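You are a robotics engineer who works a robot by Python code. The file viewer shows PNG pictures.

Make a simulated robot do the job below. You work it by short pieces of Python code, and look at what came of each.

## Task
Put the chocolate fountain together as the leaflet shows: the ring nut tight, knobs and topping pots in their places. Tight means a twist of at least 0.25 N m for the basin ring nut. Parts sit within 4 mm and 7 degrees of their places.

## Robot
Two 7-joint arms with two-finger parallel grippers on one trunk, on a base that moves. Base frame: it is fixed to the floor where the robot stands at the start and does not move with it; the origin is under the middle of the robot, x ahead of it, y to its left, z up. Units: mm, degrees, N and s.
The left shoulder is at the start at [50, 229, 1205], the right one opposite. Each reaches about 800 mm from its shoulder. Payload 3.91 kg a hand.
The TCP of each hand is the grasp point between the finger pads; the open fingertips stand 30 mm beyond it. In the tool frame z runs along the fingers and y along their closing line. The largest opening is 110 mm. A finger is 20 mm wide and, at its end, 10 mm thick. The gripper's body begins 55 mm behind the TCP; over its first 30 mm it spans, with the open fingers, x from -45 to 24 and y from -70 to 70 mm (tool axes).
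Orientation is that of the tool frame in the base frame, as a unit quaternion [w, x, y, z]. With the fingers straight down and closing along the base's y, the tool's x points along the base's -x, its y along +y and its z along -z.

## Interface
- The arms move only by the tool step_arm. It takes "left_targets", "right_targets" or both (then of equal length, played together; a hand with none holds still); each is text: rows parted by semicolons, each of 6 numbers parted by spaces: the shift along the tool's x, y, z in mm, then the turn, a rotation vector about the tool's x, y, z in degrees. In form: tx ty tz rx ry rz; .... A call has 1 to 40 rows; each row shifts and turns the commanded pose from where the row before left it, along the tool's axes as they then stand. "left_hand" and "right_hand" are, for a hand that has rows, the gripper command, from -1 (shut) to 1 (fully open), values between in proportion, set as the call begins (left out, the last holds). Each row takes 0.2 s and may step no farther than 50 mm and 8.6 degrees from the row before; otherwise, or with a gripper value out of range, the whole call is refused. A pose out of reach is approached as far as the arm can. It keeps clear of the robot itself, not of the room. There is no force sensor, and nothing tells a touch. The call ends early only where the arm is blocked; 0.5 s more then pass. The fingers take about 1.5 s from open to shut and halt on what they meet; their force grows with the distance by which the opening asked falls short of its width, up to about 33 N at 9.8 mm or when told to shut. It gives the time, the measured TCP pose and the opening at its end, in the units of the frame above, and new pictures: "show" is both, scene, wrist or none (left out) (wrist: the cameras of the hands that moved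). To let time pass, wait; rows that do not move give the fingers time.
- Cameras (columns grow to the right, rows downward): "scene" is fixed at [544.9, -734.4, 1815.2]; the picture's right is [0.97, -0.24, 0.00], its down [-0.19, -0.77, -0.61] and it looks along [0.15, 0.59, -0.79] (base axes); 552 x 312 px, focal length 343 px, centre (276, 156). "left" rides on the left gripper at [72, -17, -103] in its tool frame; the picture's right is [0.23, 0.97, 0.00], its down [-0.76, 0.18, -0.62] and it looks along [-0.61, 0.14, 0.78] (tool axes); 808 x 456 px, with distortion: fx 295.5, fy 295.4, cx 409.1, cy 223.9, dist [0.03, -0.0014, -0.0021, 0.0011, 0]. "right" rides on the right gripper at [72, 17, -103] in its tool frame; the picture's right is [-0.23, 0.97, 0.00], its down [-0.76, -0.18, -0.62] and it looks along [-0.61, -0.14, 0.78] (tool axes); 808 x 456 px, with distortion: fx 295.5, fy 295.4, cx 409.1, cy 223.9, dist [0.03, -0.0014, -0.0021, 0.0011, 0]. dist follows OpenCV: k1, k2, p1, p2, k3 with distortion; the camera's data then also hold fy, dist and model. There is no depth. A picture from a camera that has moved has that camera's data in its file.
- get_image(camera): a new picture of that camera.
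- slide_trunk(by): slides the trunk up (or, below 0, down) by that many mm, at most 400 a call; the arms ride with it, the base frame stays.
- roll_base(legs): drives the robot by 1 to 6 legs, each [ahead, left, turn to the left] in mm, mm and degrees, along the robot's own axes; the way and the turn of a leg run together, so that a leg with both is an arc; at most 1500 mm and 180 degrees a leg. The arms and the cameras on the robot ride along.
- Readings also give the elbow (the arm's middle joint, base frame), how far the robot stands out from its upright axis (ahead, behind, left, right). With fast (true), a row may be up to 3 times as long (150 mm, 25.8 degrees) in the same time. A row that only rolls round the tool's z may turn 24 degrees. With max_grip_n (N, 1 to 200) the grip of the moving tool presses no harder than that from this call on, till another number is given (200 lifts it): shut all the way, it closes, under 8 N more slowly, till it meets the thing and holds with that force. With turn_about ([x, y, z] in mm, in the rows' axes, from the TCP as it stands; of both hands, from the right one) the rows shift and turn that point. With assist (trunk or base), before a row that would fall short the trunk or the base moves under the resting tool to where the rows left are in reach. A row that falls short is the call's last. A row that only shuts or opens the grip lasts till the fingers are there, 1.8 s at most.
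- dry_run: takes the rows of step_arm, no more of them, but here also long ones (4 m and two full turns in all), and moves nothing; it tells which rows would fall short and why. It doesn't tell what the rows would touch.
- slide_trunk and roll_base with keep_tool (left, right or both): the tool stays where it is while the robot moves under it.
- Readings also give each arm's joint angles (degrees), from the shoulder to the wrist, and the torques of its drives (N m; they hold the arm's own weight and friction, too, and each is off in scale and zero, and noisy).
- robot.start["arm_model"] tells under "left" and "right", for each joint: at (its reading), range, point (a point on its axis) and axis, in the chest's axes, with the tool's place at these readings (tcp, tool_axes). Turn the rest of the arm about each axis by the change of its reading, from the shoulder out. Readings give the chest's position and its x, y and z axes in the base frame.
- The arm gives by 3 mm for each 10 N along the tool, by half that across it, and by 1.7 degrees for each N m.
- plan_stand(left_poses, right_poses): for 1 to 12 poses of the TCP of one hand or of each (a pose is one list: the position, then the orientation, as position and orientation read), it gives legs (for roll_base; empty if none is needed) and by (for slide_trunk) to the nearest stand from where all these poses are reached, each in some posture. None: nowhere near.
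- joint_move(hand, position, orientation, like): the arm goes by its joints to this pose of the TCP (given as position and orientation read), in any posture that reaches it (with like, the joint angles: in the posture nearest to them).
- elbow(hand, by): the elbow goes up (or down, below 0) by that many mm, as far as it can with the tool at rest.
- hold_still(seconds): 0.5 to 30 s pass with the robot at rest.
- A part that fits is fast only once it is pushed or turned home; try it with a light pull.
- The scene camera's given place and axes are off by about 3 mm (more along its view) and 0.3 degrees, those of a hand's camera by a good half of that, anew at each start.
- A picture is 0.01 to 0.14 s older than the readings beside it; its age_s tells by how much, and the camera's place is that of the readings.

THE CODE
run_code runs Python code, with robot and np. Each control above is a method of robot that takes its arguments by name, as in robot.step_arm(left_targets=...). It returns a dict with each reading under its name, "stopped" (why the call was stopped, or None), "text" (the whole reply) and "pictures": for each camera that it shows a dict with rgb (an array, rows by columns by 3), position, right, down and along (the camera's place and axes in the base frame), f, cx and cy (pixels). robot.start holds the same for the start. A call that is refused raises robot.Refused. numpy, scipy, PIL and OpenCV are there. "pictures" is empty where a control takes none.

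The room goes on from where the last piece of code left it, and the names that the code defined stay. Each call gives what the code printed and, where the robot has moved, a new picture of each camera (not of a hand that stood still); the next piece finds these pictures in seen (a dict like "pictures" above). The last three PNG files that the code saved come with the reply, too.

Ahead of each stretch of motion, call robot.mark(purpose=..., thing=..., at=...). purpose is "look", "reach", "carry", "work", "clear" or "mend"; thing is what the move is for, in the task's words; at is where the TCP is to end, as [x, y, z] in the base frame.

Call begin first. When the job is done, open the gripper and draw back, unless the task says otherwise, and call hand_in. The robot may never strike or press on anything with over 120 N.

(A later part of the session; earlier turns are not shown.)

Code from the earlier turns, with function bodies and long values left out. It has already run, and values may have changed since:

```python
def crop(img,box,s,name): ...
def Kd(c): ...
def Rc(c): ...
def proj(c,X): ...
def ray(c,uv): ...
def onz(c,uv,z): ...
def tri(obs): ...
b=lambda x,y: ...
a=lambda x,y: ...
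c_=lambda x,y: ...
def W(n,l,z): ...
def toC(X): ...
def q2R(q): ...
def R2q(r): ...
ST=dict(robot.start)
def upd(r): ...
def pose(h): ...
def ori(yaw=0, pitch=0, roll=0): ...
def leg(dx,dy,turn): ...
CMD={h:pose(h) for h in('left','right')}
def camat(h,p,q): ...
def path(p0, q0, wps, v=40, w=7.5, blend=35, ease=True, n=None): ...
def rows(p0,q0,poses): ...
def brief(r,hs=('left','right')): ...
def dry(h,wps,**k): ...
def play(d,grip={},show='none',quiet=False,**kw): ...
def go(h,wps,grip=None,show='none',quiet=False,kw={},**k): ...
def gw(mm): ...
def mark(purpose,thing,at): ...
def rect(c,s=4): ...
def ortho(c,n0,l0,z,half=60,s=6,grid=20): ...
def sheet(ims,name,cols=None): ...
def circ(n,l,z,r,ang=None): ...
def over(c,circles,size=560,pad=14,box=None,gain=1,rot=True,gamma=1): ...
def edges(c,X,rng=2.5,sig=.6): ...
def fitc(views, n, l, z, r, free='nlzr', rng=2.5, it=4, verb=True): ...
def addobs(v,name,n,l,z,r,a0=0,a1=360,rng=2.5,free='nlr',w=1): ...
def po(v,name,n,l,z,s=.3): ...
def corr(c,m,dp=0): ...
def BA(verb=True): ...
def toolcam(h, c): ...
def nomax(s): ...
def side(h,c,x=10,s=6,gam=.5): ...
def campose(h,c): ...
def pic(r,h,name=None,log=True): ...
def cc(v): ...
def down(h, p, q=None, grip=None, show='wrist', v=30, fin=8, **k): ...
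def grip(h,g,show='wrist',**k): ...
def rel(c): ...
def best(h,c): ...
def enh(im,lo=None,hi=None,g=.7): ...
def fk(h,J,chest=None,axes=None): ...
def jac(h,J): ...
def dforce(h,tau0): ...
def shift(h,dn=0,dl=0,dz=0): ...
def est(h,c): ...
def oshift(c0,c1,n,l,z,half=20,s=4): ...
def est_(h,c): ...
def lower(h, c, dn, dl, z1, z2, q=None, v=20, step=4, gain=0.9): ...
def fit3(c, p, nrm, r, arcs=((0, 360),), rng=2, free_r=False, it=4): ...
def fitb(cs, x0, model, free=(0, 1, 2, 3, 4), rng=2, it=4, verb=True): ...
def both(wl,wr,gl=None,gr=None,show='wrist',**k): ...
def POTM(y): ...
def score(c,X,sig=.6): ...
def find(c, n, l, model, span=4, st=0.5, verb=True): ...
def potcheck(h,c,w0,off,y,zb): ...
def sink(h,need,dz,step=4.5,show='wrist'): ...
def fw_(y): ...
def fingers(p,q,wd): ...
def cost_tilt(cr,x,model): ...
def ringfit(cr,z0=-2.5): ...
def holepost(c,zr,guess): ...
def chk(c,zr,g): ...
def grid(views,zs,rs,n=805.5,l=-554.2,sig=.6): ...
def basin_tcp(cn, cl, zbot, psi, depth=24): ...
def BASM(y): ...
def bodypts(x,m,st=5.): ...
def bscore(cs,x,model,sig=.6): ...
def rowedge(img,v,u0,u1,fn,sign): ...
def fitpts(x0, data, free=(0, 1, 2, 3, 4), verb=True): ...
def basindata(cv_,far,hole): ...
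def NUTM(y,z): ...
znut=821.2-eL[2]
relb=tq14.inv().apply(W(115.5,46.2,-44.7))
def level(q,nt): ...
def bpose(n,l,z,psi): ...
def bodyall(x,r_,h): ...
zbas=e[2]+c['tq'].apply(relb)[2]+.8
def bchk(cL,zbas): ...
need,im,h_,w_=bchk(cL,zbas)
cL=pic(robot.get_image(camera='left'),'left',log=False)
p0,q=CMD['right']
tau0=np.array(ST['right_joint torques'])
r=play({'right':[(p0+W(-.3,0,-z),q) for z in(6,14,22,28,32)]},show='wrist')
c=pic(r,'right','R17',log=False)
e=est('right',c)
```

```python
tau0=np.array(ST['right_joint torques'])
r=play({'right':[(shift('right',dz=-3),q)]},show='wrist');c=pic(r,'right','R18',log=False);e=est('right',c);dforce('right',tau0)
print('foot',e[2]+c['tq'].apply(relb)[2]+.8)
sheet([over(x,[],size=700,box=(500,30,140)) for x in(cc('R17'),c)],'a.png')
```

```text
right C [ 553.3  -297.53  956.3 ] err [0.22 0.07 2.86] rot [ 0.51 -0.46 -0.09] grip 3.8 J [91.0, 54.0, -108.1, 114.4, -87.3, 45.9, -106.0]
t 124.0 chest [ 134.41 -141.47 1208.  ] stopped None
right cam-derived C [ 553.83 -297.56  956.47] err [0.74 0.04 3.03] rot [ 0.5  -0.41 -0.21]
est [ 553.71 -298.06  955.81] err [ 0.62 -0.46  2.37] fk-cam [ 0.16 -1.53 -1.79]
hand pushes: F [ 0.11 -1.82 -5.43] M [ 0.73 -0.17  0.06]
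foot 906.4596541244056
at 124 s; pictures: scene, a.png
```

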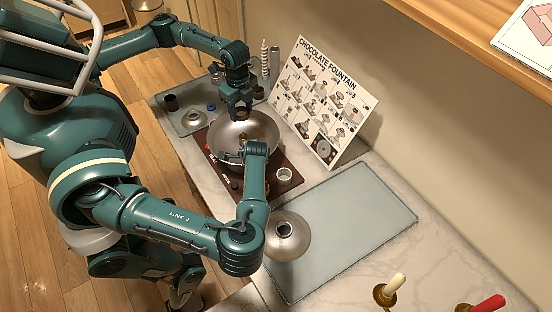

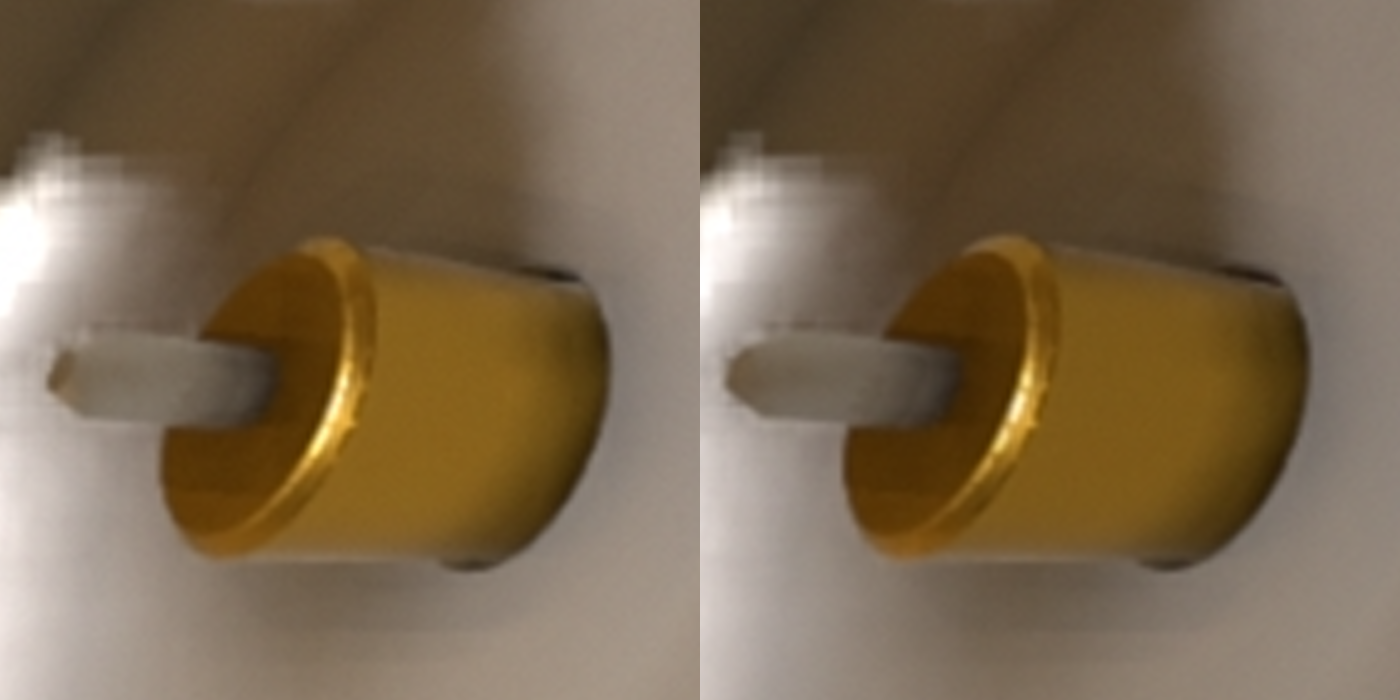

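```python
mark('clear','basin',W(530,-500,1020))
r=play({'right':[(shift('right',dz=1.5),q)]},quiet=True)
r=grip('right',gw(30),show='wrist',quiet=True);c=pic(r,'right','R19',log=False)
p0=CMD['right'][0]
wr=[(p0-q.apply([0,0,55]),None),(W(520,-440,1040),ori(15,16,45)),(W(535,-505,1010),ori(-10))]
dry('right',wr)
mark('carry','ring nut',W(590.5,-180.3,945))
pr_=path(*CMD['right'],wr,w=8.3);n=len(pr_);print(n)
qn2=ori(60)
dry('left',[(W(590,-181,1040),qn2),(W(590,-181,945),ori(85))])
pl_=path(*CMD['left'],[(W(589.5,-180,1010),None)],n=n)
sheet([over(x,[],size=700,box=(500,30,140)) for x in(cc('R18'),c)],'a.png')
```

```text
right cam-derived C [ 554.49 -298.12  957.65] err [ 1.41 -0.52  2.71] rot [-0.06  0.13 -0.02]
10 every row is in reach
9
23 every row is in reach
at 125 s; pictures: scene, right, a.png
```

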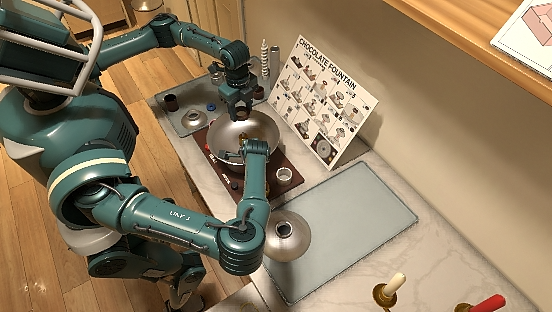

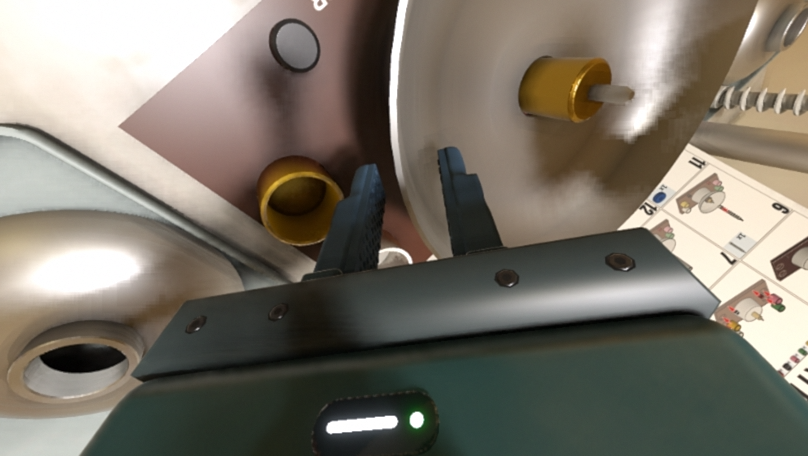

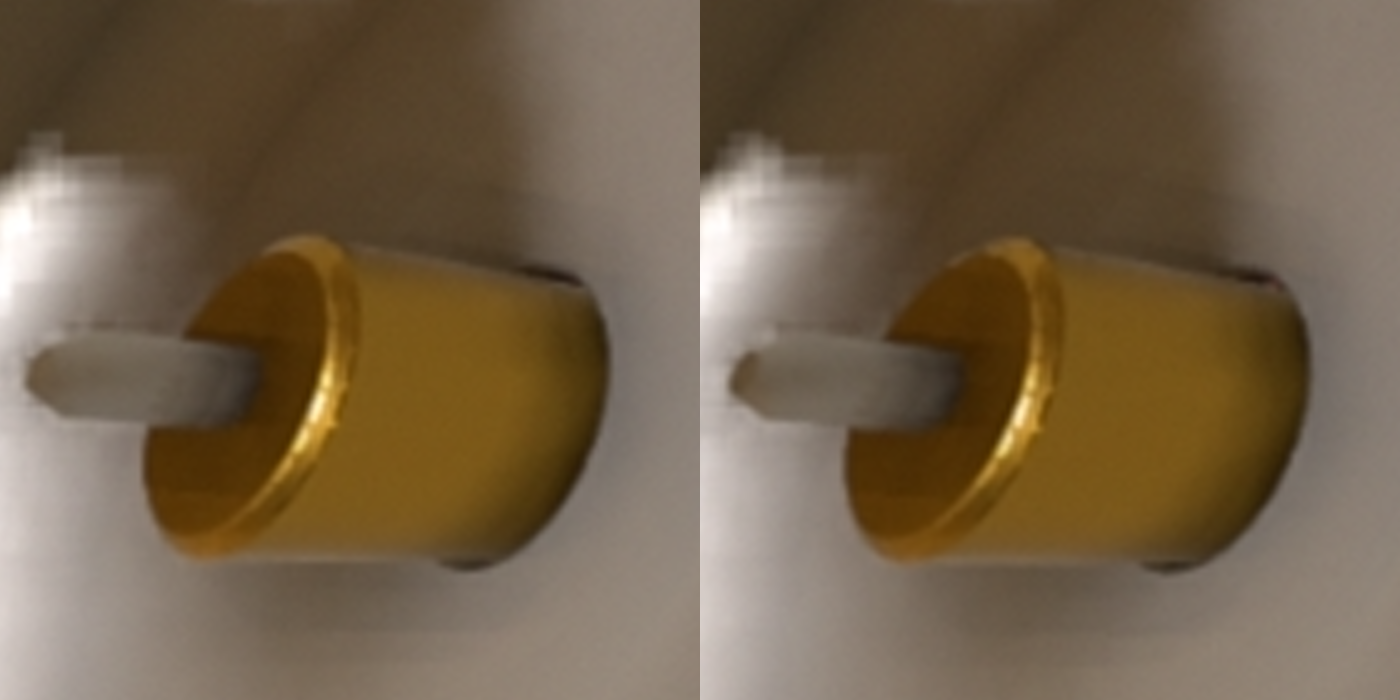

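```python
pr_=path(*CMD['right'],wr,w=8.3)
pl_=path(*CMD['left'],[(W(590,-183,1065),ori(0)),(W(590.5,-180.3,1008),ori(85))],w=8.4)
r=play({'left':pl_,'right':pr_},{'right':gw(76)},show='wrist');cR=pic(r,'right','R20');c=pic(r,'left','L25');e=est('left',c)
Y=85
def nchk(c,e):
    offn,pn=find(rel(c),0,0,NUTM(Y,znut),span=2.5)
    w_,pw=find(c,590.5,-180.3,[(14,946,Y-100,Y+100),(4,946,100+Y,260+Y),(2,966.5,0,360),(16,912,130+Y,230+Y)],span=4)
    need=w_-toC(c['tp'])[:2]-offn;print('need',need)
    over(c,[p+c['tp'] for p in pn]+pw,pad=14,size=900,gamma=.7).save('a.png');return need
need=nchk(c,e)
```

```text
left C [ 590.36 -181.04 1008.3 ] err [-0.14 -0.74  0.3 ] rot [0.03 0.16 0.03] grip 51.9 J [85.9, 10.3, -86.0, 84.8, 85.8, -93.0, 162.2]
right C [ 535.72 -504.47 1011.6 ] err [0.72 0.53 1.6 ] rot [-0.11  0.03 -0.04] grip 76.0 J [108.5, 69.1, -112.9, 108.9, -85.7, 82.7, -134.7]
t 130.7 chest [ 133.62 -140.99 1205.7 ] stopped None
right cam-derived C [ 535.61 -504.74 1011.78] err [0.61 0.26 1.78] rot [-0.12 -0.02 -0.  ]
left cam-derived C [ 590.62 -181.11 1008.56] err [ 0.12 -0.81  0.56] rot [0.08 0.26 0.1 ]
est [ 590.36 -181.46 1008.49] err [-0.14 -1.16  0.49] fk-cam [-0.52 -1.12  0.05]
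  found [-0.62  0.78] score 8.6
  found [ 591.45 -179.82] score 4.2
need [1.45 0.51]
at 131 s; pictures: scene, right, left, a.png
```

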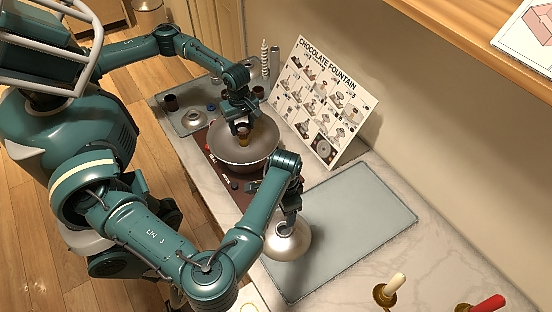

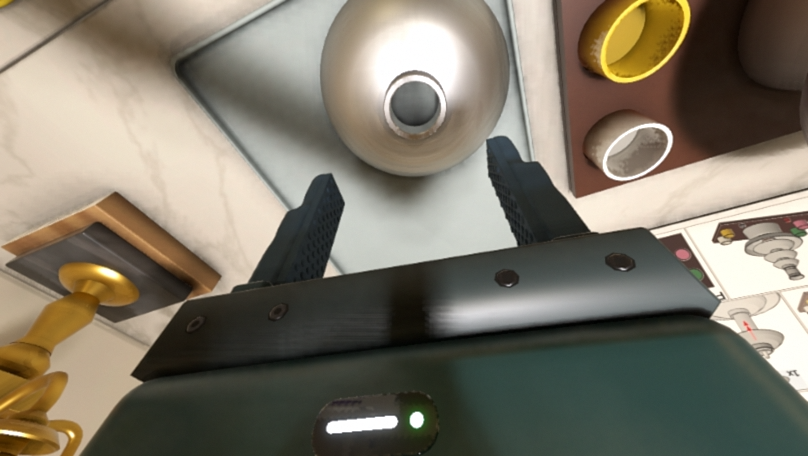

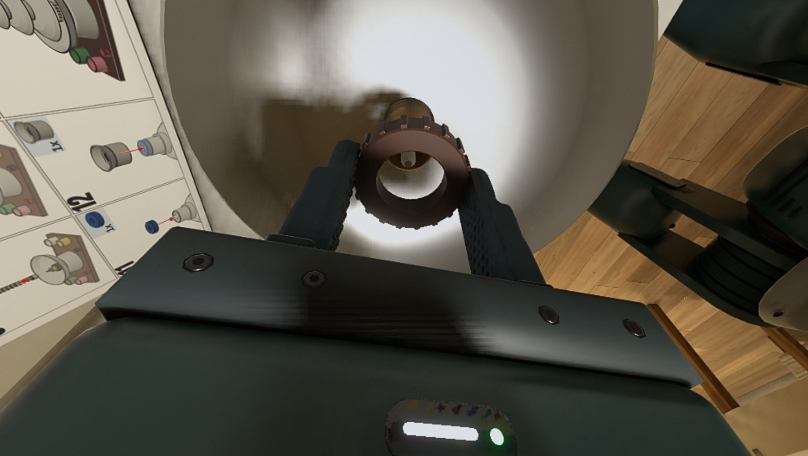

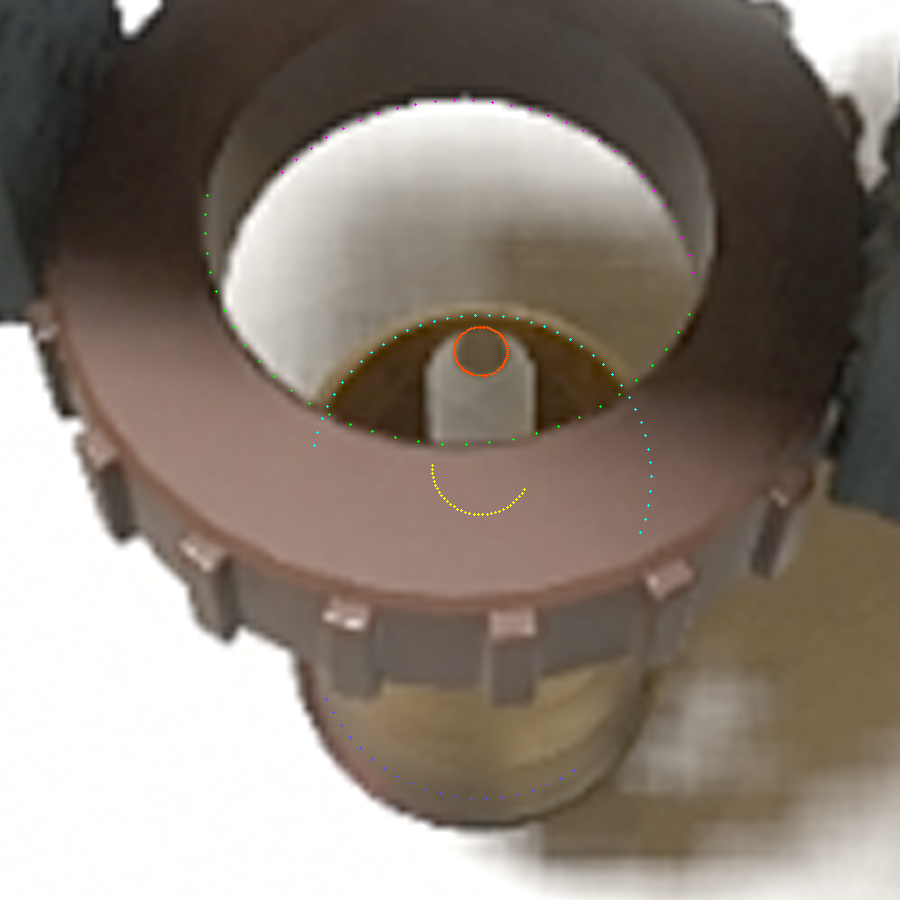

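```python
r=down('left',shift('left',1.3,.5,-26),v=12,fin=6);c=pic(r,'left','L26',log=False);e=est('left',c);need=nchk(c,e)
```

```text
left C [ 591.25 -180.93  980.1 ] err [-0.55 -1.13 -1.9 ] rot [0.03 0.16 0.03] grip 51.9 J [83.4, 10.4, -87.4, 84.4, 83.5, -90.8, 161.7]
t 131.9 chest [ 133.72 -141.02 1205.7 ] stopped None
left cam-derived C [ 590.18 -180.18  981.62] err [-1.62 -0.38 -0.38] rot [0.07 0.15 0.11]
est [ 590.89 -180.89  981.49] err [-0.91 -1.09 -0.51] fk-cam [ 1.05 -1.39  1.14]
  found [-0.64  0.58] score 6.4
  found [ 590.14 -180.08] score 4.6
need [ 0.6  -0.48]
at 132 s; pictures: scene, left, a.png
```

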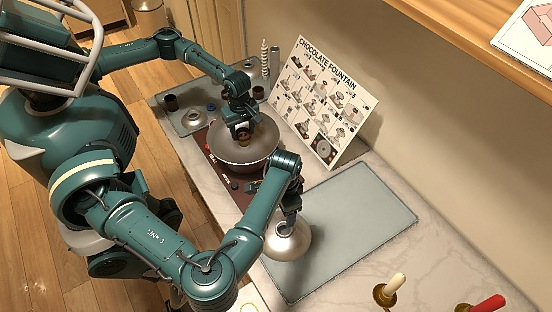

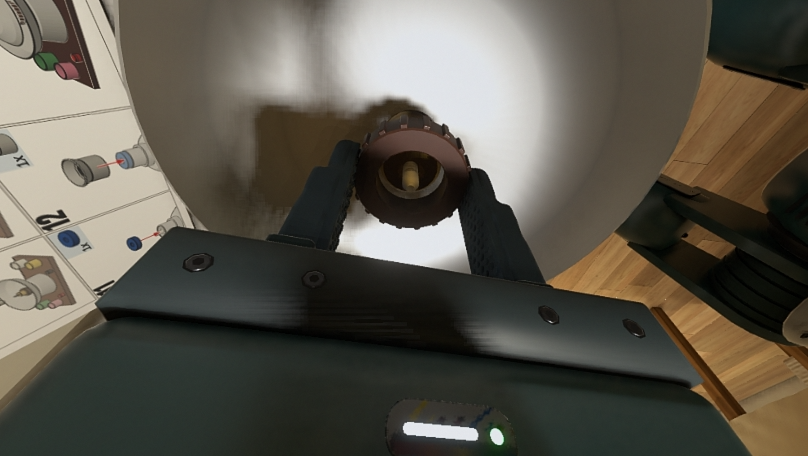

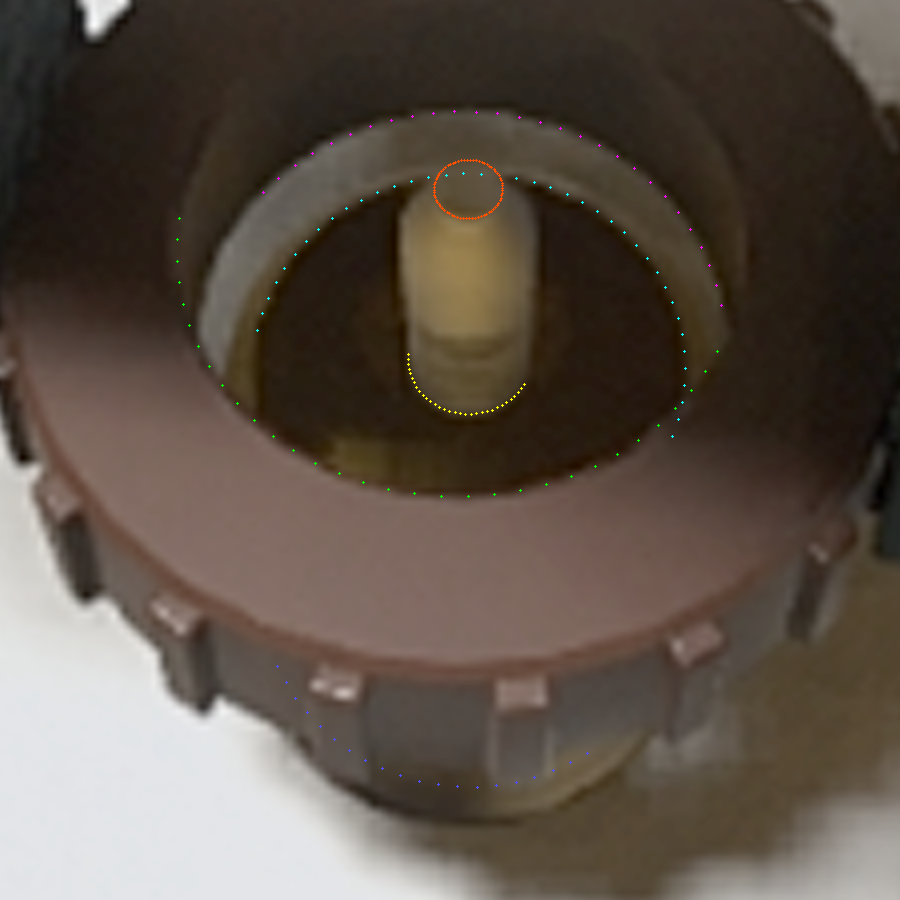

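```python
tauN=np.array(ST['left_joint torques'])
c,e=sink('left',(.5,-.3),9,step=3);print('foot',e[2]+znut)
over(c,[(590.3,-180.2,946,14)],pad=35,size=700,gamma=.6).save('a.png')
```

```text
left C [ 592.55 -180.53  971.7 ] err [ 0.25 -0.43 -1.3 ] rot [0.03 0.16 0.03] grip 51.9 J [82.5, 10.3, -87.9, 84.0, 82.8, -90.1, 161.5]
t 133.0 chest [ 133.62 -140.99 1205.7 ] stopped None
left cam-derived C [ 592.63 -180.47  972.51] err [ 0.33 -0.37 -0.49] rot [-0.02  0.15 -0.03]
est [ 592.17 -180.84  972.55] err [-0.13 -0.74 -0.45] fk-cam [-1.31 -1.04  0.93]
hand pushes: F [-2.    2.38  0.3 ] M [-0.42 -0.37 -0.  ]
foot 939.2362600396214
at 133 s; pictures: scene, left, a.png
```

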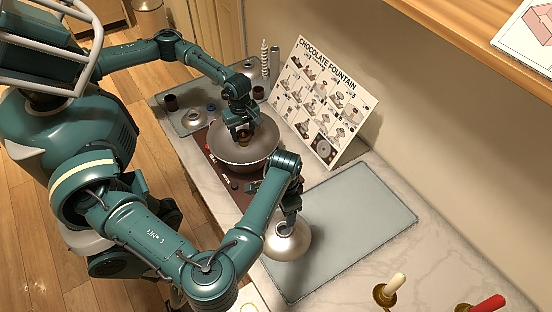

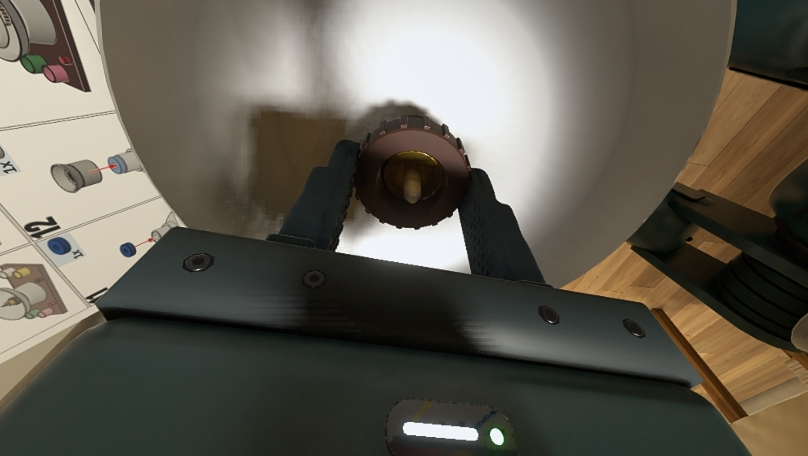

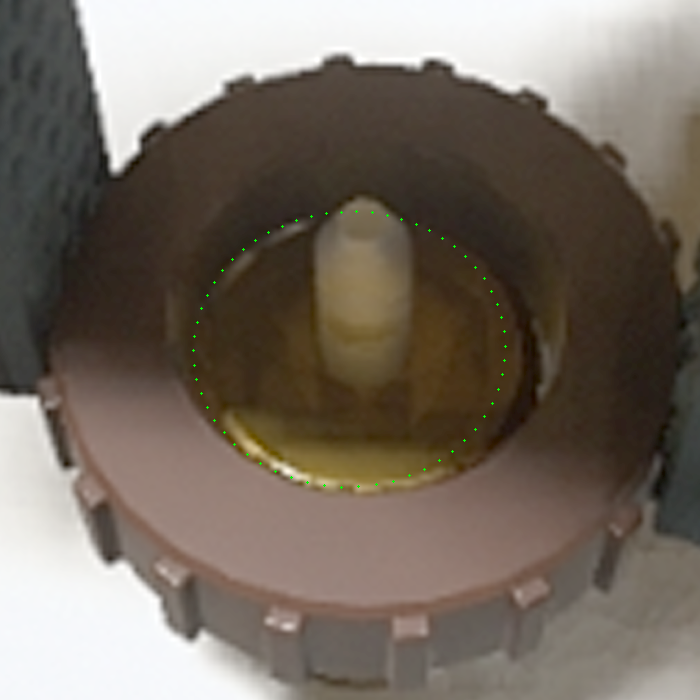

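```python
def ez(h): return (pose(h)[0][2]+fk(h,ST[h+'_joint angles'])[0][2])/2
q=CMD['left'][1]
for i in range(5):
    r=play({'left':[(shift('left',-.15,0,-3.5),q),(shift('left',-.3,0,-7),q)]},quiet=True)
    lag=ez('left')-CMD['left'][0][2];print('foot',round(ez('left')+znut,1),'lag',round(lag,1),ST['left_joint torques'])
    if lag>1.8: break
r=upd(robot.get_image(camera='left'));c=pic(r,'left','L27',log=False);e=est('left',c);dforce('left',tauN)
over(c,[(590.3,-180.2,946,14)],pad=35,size=700,gamma=.6).save('a.png')
```

```text
foot 933.3 lag 0.6 [14.47, -0.95, 6.78, -0.24, 0.07, 0.09, -0.09]
foot 926.5 lag 0.8 [14.57, -0.16, 6.94, 0.22, 0.07, 0.08, -0.05]
foot 918.6 lag -0.1 [14.69, -0.55, 7.09, 0.57, 0.25, 0.2, -0.06]
foot 915.5 lag 3.8 [11.3, -1.4, 4.74, 0.61, 0.3, 0.68, -0.03]
left cam-derived C [ 591.26 -179.87  948.04] err [0.16 0.23 3.04] rot [0.03 0.04 0.02]
est [ 591.35 -180.89  948.56] err [ 0.25 -0.79  3.56] fk-cam [ 0.41 -1.1   0.51]
hand pushes: F [-4.08 -0.41 -7.13] M [-0.38 -0.79  0.05]
at 136 s; pictures: scene, left, a.png
```

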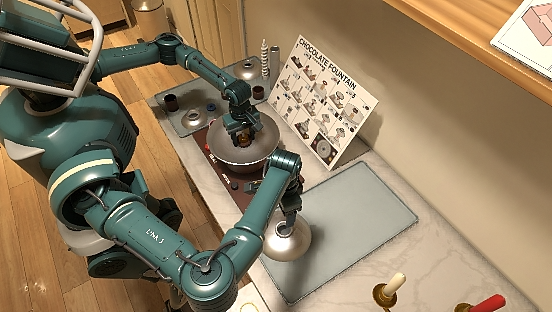

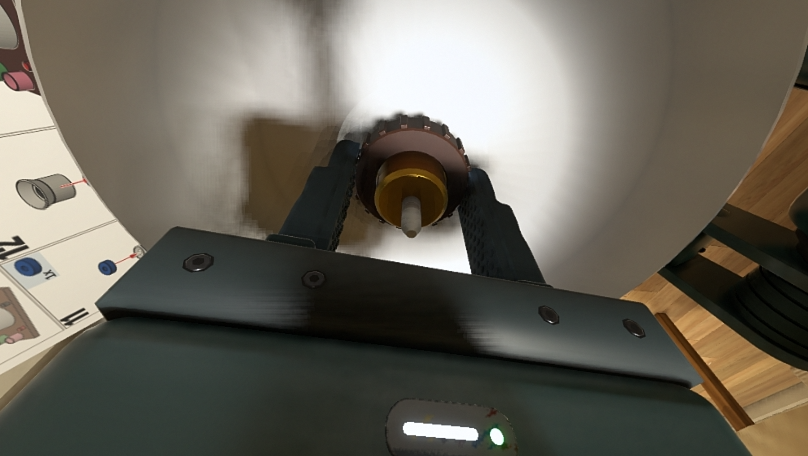

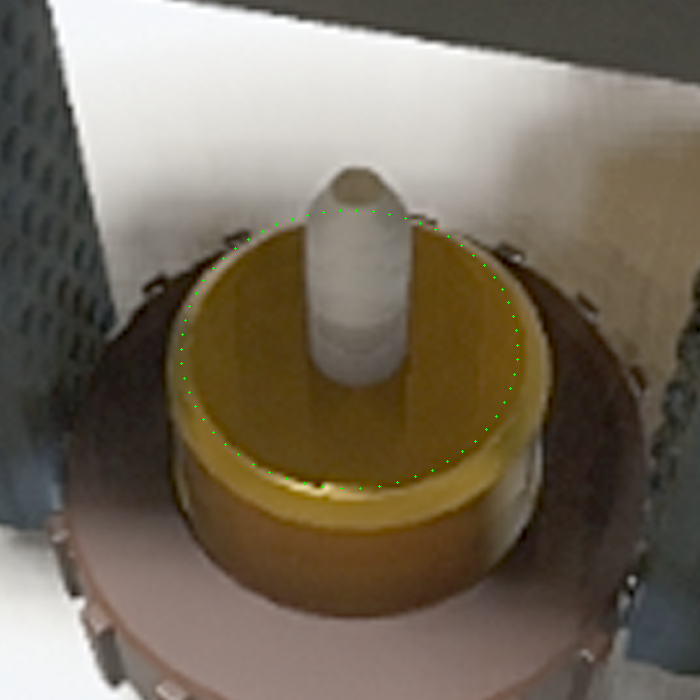

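```python
mark('work','ring nut',W(591,-180.3,943))
NUTLOG=[]
def twist(deg,dz=0,step=20,**kw):
    global Y
    n=int(np.ceil(abs(deg)/step));p0=CMD['left'][0];ps=[]
    if dz: p0=p0+[0,0,dz];ps.append((p0,ori(Y)))
    ps+=[(p0,ori(Y-deg*(i+1)/n)) for i in range(n)]
    r=play({'left':ps},show='wrist',quiet=True,**kw);Y-=deg
    c=pic(r,'left',log=False);e=est_('left',c);NUTLOG.append((Y,c,e))
    print('Y',Y,'foot %.1f lag %.1f'%(e[2]+znut,e[2]-CMD['left'][0][2]),'xy err',toC(e-CMD['left'][0])[:2],'J7',ST['left_joint angles'][6],'tau',ST['left_joint torques'],'grip',ST['left_grip_width']);return c
c27=c
c=twist(160,max_grip_n=13)
sheet([over(x,[],size=700,box=(340,100,145),gamma=.6) for x in(c27,c)],'a.png')
```

```text
left cam-derived C [ 591.56 -180.05  948.38] err [0.46 0.05 3.38] rot [-0.24 -0.02  0.22]
Y -75 foot 915.0 lag 3.3 xy err [ 1.04 -0.59] J7 1.8 tau [12.65, -0.76, 5.49, -0.5, 0.01, 0.29, -0.14] grip 52.5
at 138 s; pictures: scene, left, a.png
```

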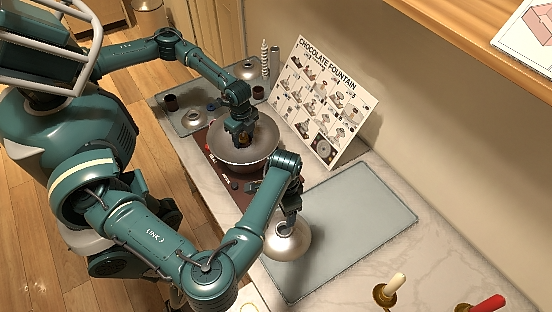

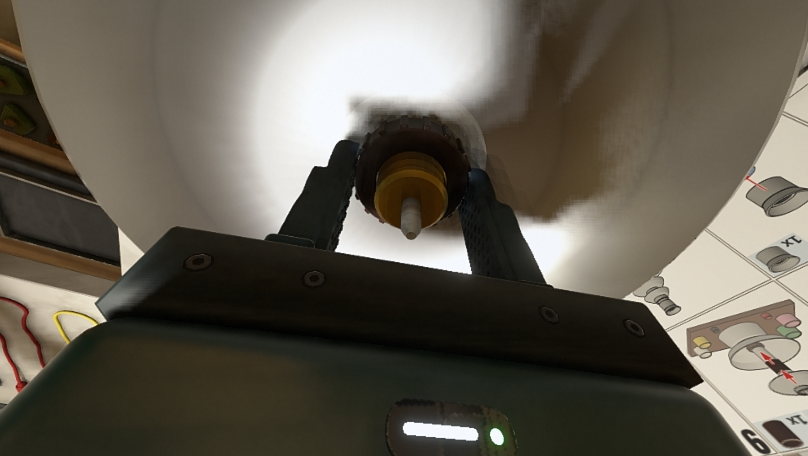

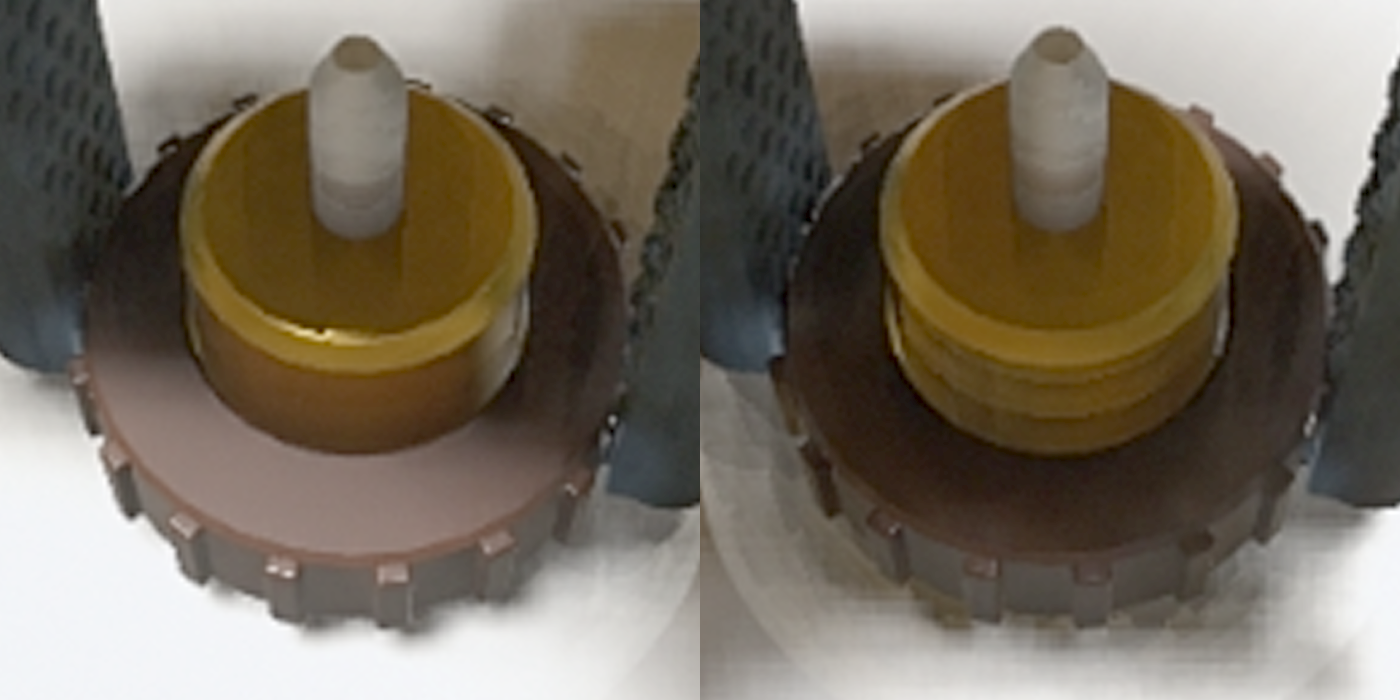

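```python
c1=c
c=twist(165,dz=-1)
sheet([over(x,[],size=700,box=(340,100,145),gamma=.6) for x in(c1,c)],'a.png')
```

```text
left cam-derived C [ 592.2  -180.01  946.29] err [1.1  0.09 2.29] rot [-0.01  0.11  0.28]
Y -240 foot 913.2 lag 2.5 xy err [0.55 0.23] J7 -162.9 tau [12.66, -0.65, 5.67, -1.43, -0.4, 0.58, -0.15] grip 52.5
at 140 s; pictures: scene, left, a.png
```

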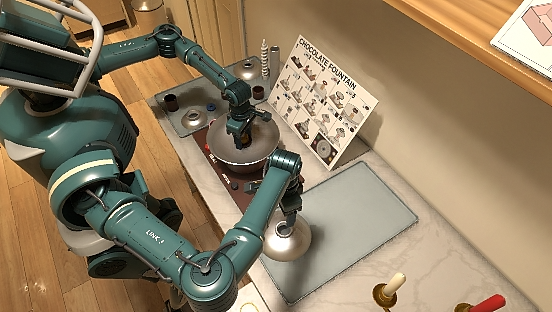

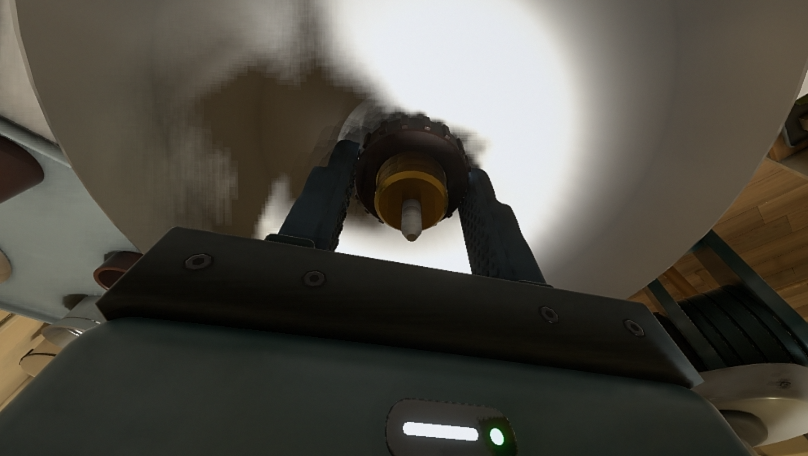

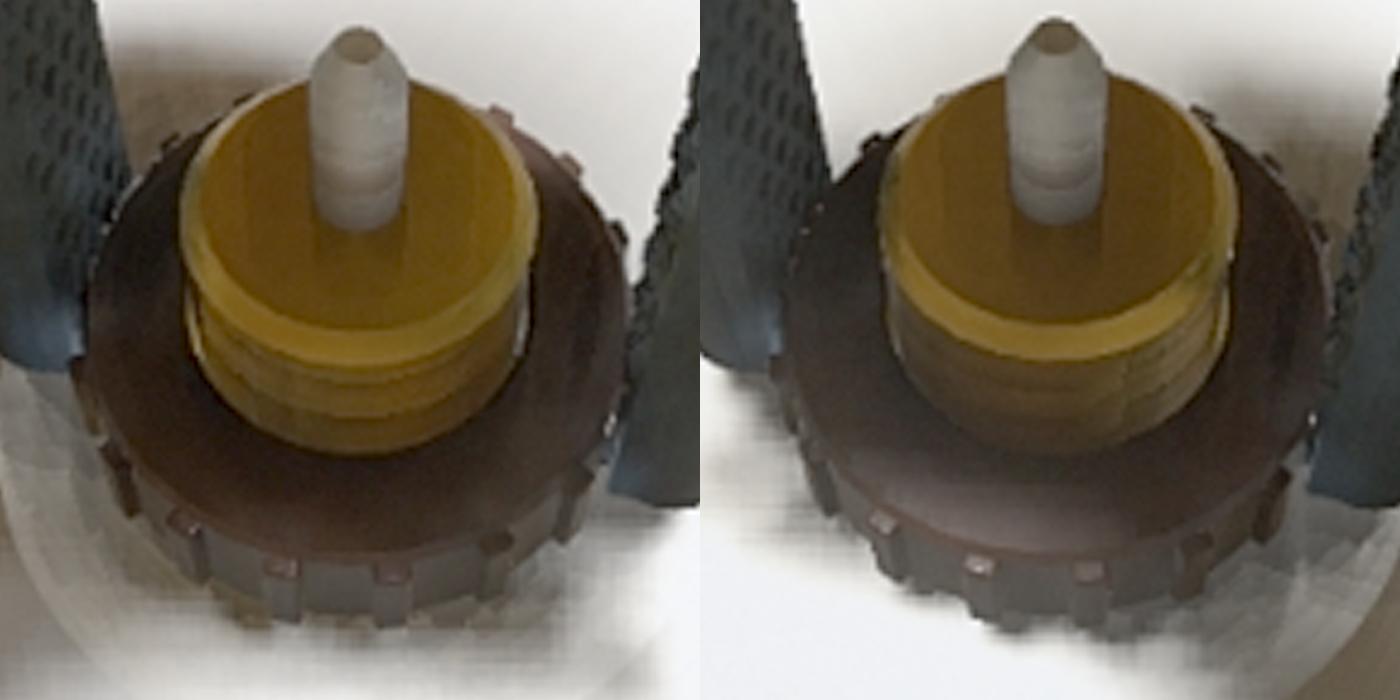

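```python
def rewind(deg,dz):
    global Y
    p0=CMD['left'][0]+[0,0,dz];play({'left':[(p0,ori(Y))]},quiet=True)
    grip('left',gw(64),show='none',quiet=True,max_grip_n=200)
    n=int(np.ceil(deg/23));play({'left':[(p0,ori(Y+deg*(i+1)/n)) for i in range(n)]},quiet=True);Y+=deg
    r=grip('left',-1,quiet=True,max_grip_n=13);c=pic(r,'left',log=False);print(toC(est_('left',c)),ST['left_grip_width'],ST['left_joint torques']);return c
c1=rewind(320,2.5)
c2=twist(160,dz=-1.5)
sheet([over(x,[],size=700,box=(340,100,145),gamma=.6) for x in(c1,c2)],'a.png')
```

```text
left cam-derived C [ 590.56 -180.91  946.08] err [-0.54 -0.81 -0.42] rot [-0.03  0.26  0.22]
[ 590.86 -181.75  945.63] 53.3 [14.62, -0.22, 7.05, 0.23, 0.1, 0.1, -0.05]
left cam-derived C [ 592.44 -178.91  944.27] err [ 1.34  1.19 -0.73] rot [ 0.04 -0.04  0.05]
Y -80 foot 910.5 lag -1.2 xy err [ 0.06 -0.01] J7 -3.2 tau [14.36, 0.06, 7.1, -0.62, 0.11, 0.03, -0.11] grip 53.3
at 148 s; pictures: scene, left, a.png
```

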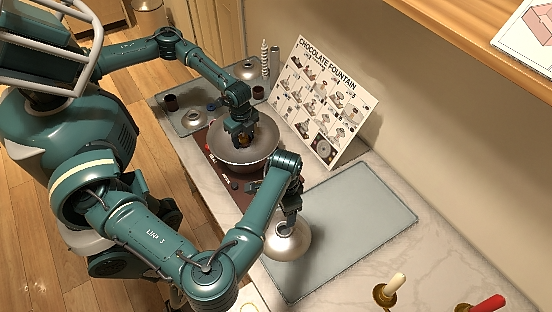

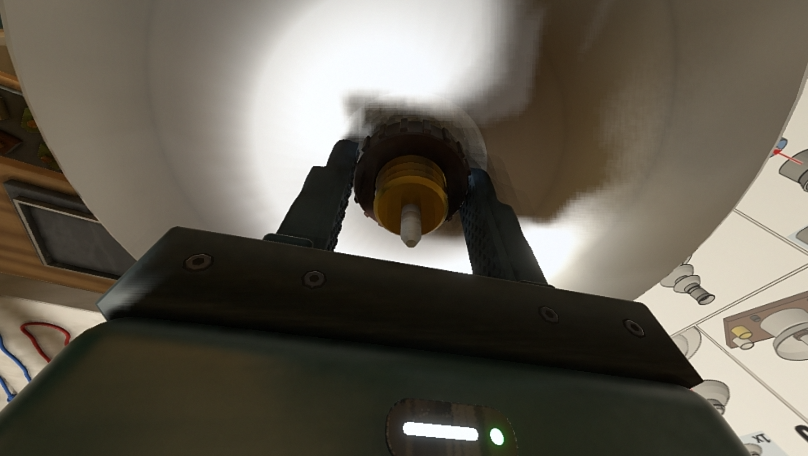

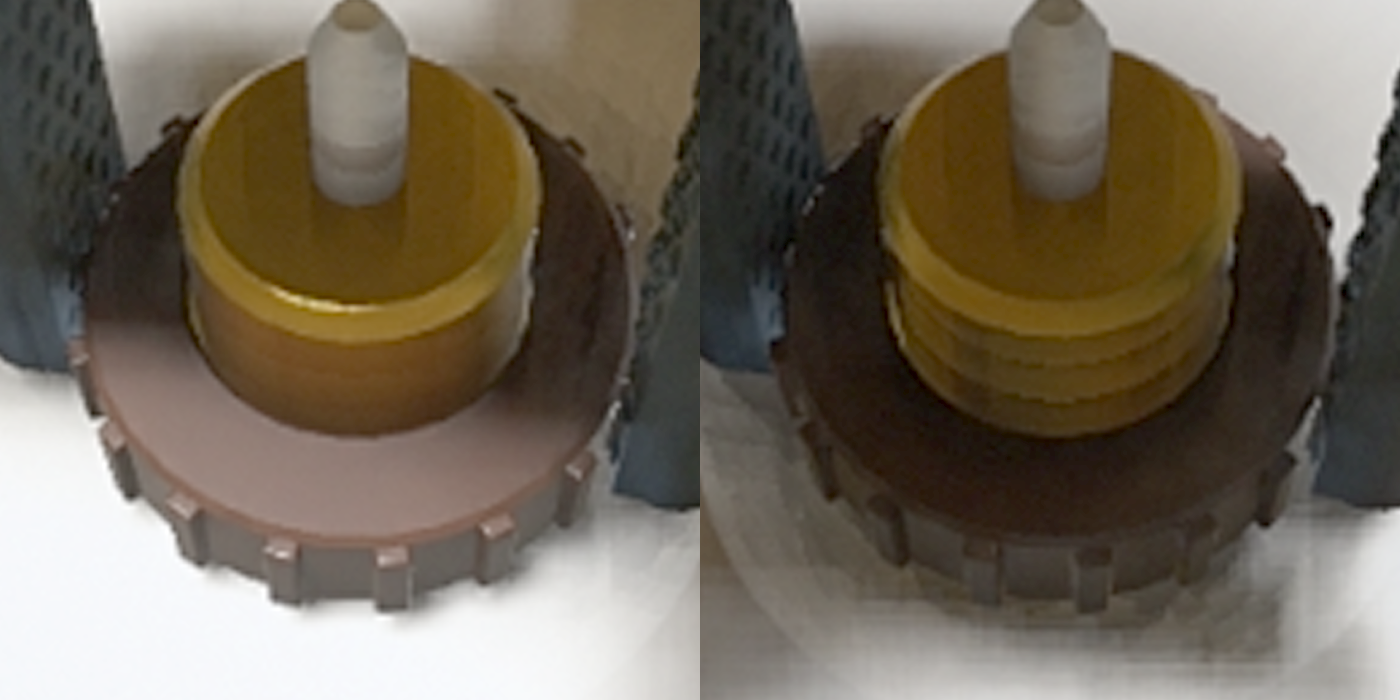

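```python
c3=twist(160,dz=-1.2)
sheet([over(x,[],size=700,box=(340,100,155),gamma=.6) for x in(c2,c3)],'a.png')
```

```text
left cam-derived C [ 591.41 -181.33  943.27] err [ 0.31 -1.23 -0.53] rot [-0.18  0.05 -0.19]
Y -240 foot 910.1 lag -0.4 xy err [ 0.35 -0.71] J7 -163.3 tau [14.24, -0.55, 6.39, -0.88, 0.26, -0.24, -0.15] grip 53.3
at 150 s; pictures: scene, left, a.png
```

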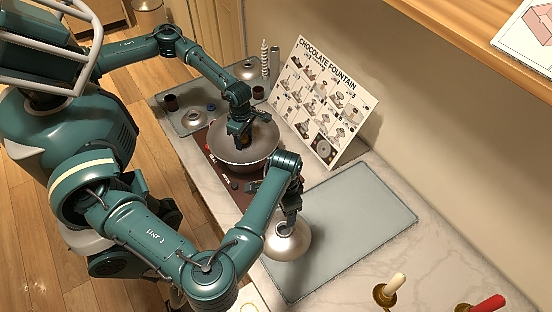

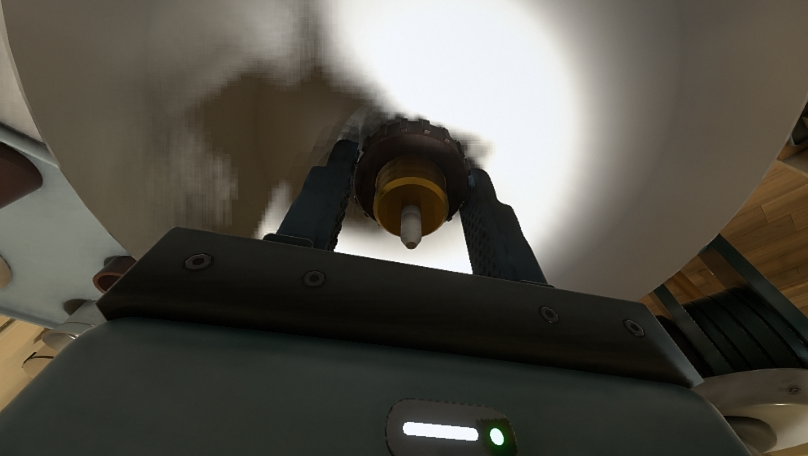

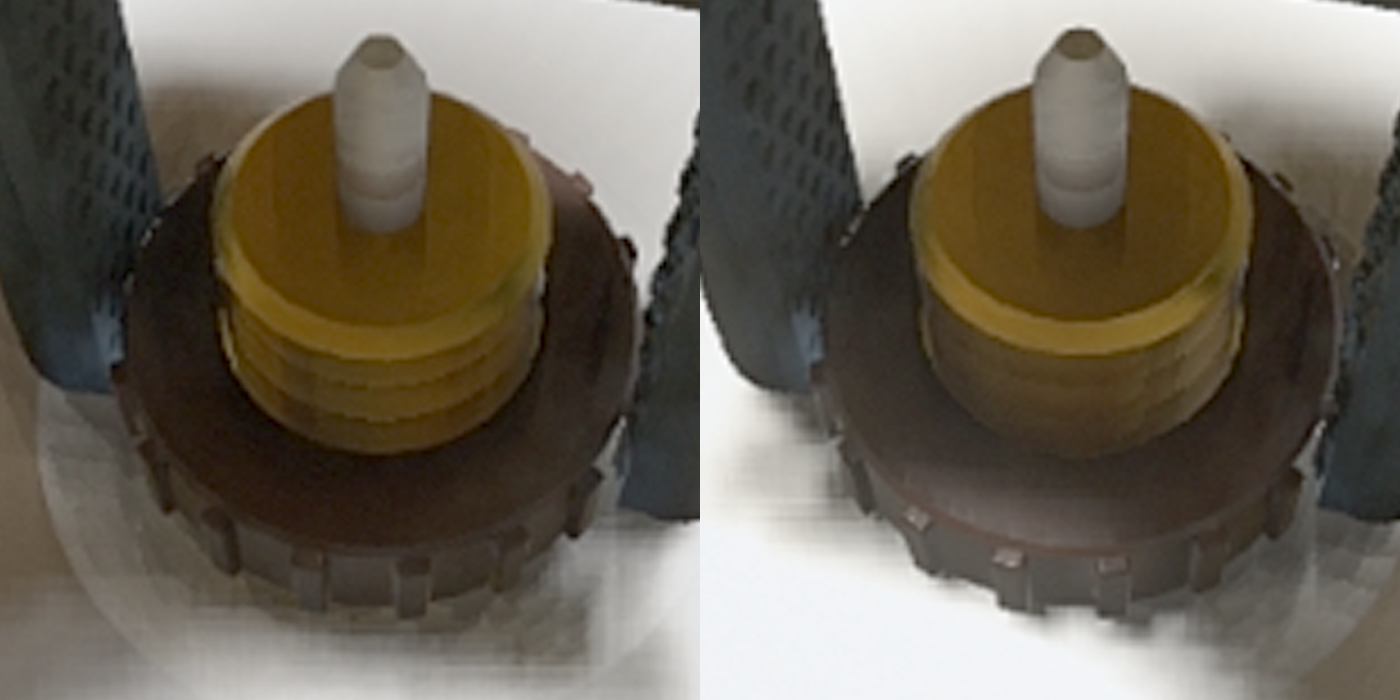

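```python
c1=rewind(320,1.5);cs=[c1]
for i in range(4):
    cs.append(twist(80,dz=-.5 if i%2==0 else 0))
    if ST['left_joint torques'][6]<-.3: break
sheet([over(x,[],size=520,box=(340,100,155),gamma=.6) for x in cs],'a.png',3)
```

```text
left cam-derived C [ 590.72 -180.9   944.47] err [-0.38 -0.8  -0.83] rot [0.05 0.16 0.27]
[ 591.   -181.18  944.85] 52.7 [14.63, 0.0, 6.91, 0.1, 0.04, 0.09, -0.02]
left cam-derived C [ 591.38 -179.95  945.63] err [0.28 0.15 0.83] rot [ 0.26  0.04 -0.07]
Y 0 foot 911.6 lag 0.1 xy err [ 0.16 -0.61] J7 76.7 tau [15.59, -0.28, 7.92, -0.48, 0.14, 0.04, -0.08] grip 52.7
left cam-derived C [ 592.77 -180.39  944.55] err [ 1.67 -0.29 -0.25] rot [0.12 0.   0.28]
Y -80 foot 911.3 lag -0.2 xy err [ 0.49 -1.06] J7 -3.0 tau [16.21, 0.08, 7.9, -0.29, 0.02, 0.01, -0.12] grip 52.6
left cam-derived C [ 591.72 -180.14  944.18] err [ 0.62 -0.04 -0.12] rot [-0.09  0.11 -0.03]
Y -160 foot 910.2 lag -0.8 xy err [ 0.44 -0.43] J7 -83.1 tau [15.45, 0.1, 8.13, -0.76, 0.04, 0.14, -0.14] grip 52.6
left cam-derived C [ 591.3  -180.08  943.68] err [ 0.2   0.02 -0.62] rot [0.07 0.12 0.38]
Y -240 foot 909.8 lag -1.2 xy err [ 1.1  -0.03] J7 -162.7 tau [16.44, -0.06, 8.35, -1.11, 0.04, -0.24, -0.15] grip 52.7
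at 162 s; pictures: scene, a.png
```

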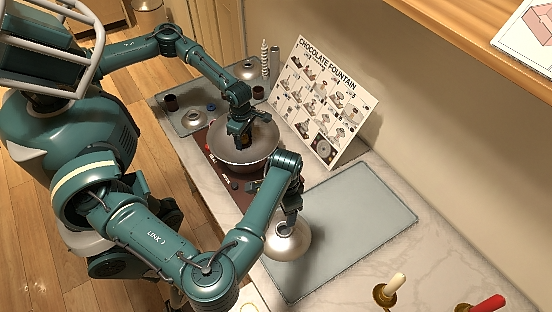

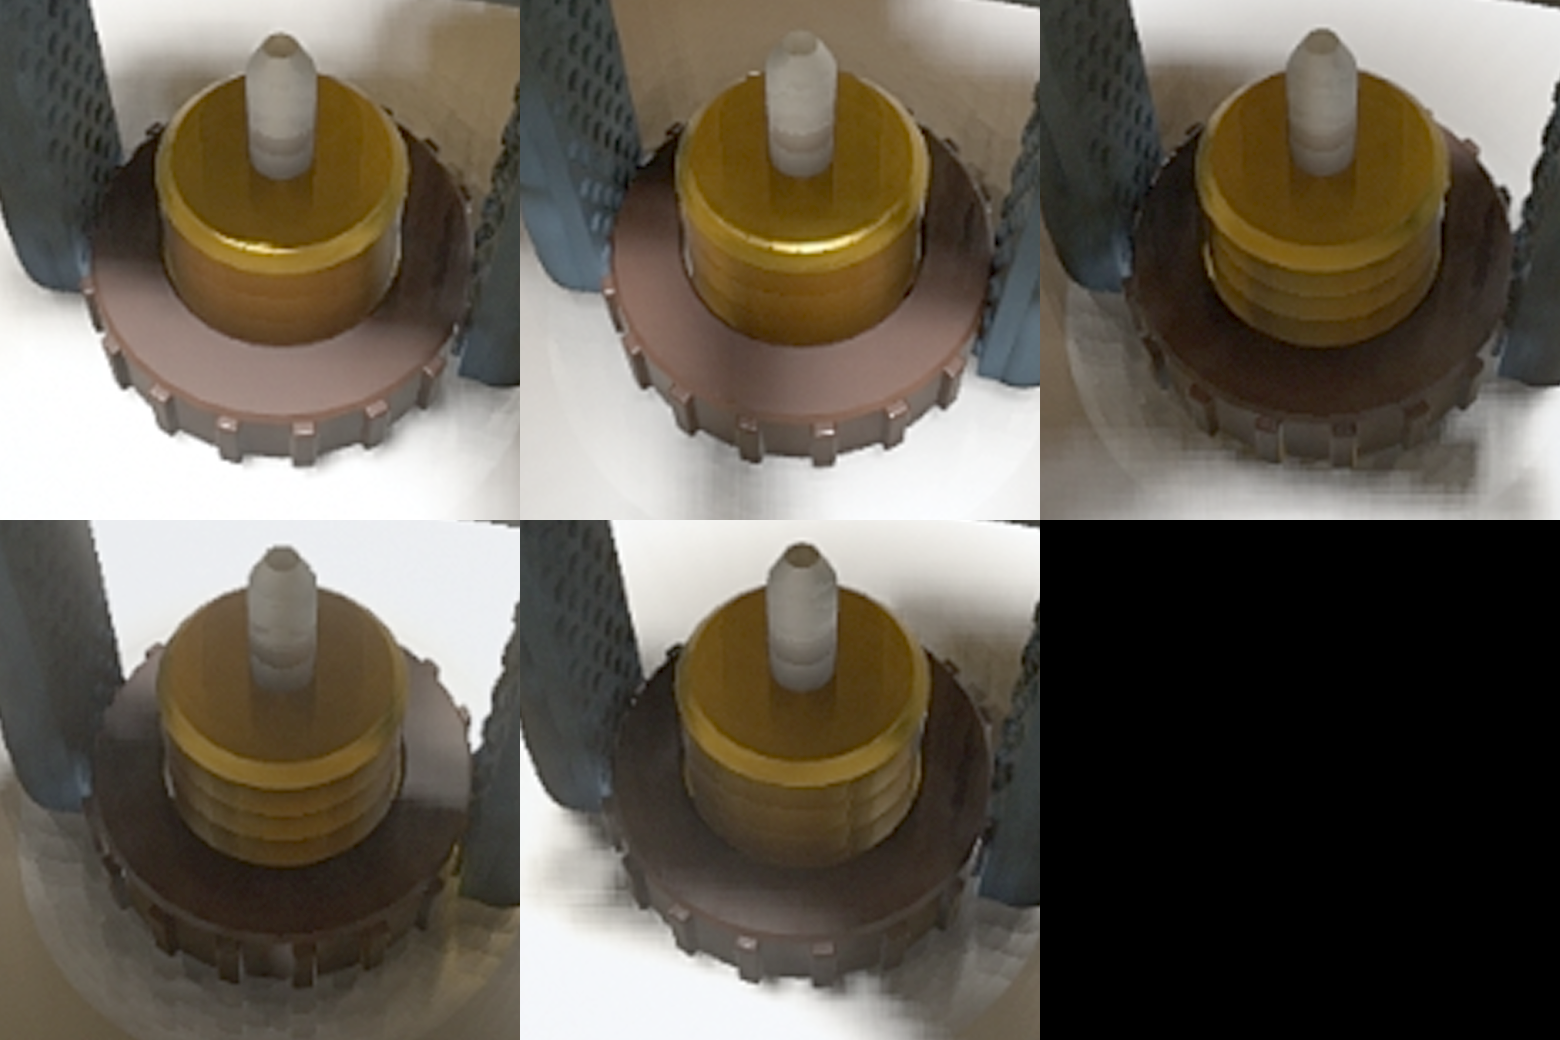

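```python
c1=rewind(320,.5);cs=[c1]
for i in range(5):
    cs.append(twist(64,dz=-.7 if i%2==0 else 0,step=22))
    if ST['left_joint torques'][6]<-.3: break
sheet([over(x,[],size=520,box=(340,100,155),gamma=.6) for x in cs],'a.png',3)
```

```text
left cam-derived C [ 590.64 -180.84  945.6 ] err [-0.46 -0.74  0.8 ] rot [-0.25  0.15  0.44]
[ 590.44 -180.74  944.27] 53.1 [14.41, -0.76, 6.86, -0.59, 0.21, 0.0, -0.13]
left cam-derived C [ 590.81 -180.51  944.98] err [-0.29 -0.41  0.88] rot [-0.07  0.33 -0.06]
Y 16 foot 910.9 lag 0.1 xy err [-0.9  -0.23] J7 92.8 tau [14.89, 0.95, 6.84, -1.31, -0.19, -0.38, -0.14] grip 53.3
left cam-derived C [ 591.74 -179.64  944.39] err [0.64 0.46 0.29] rot [-0.39  0.19  0.53]
Y -48 foot 911.2 lag 0.4 xy err [ 0.63 -0.27] J7 29.2 tau [14.88, 0.78, 6.09, -1.06, -0.08, -0.83, -0.36] grip 52.5
at 171 s; pictures: scene, left, a.png
```

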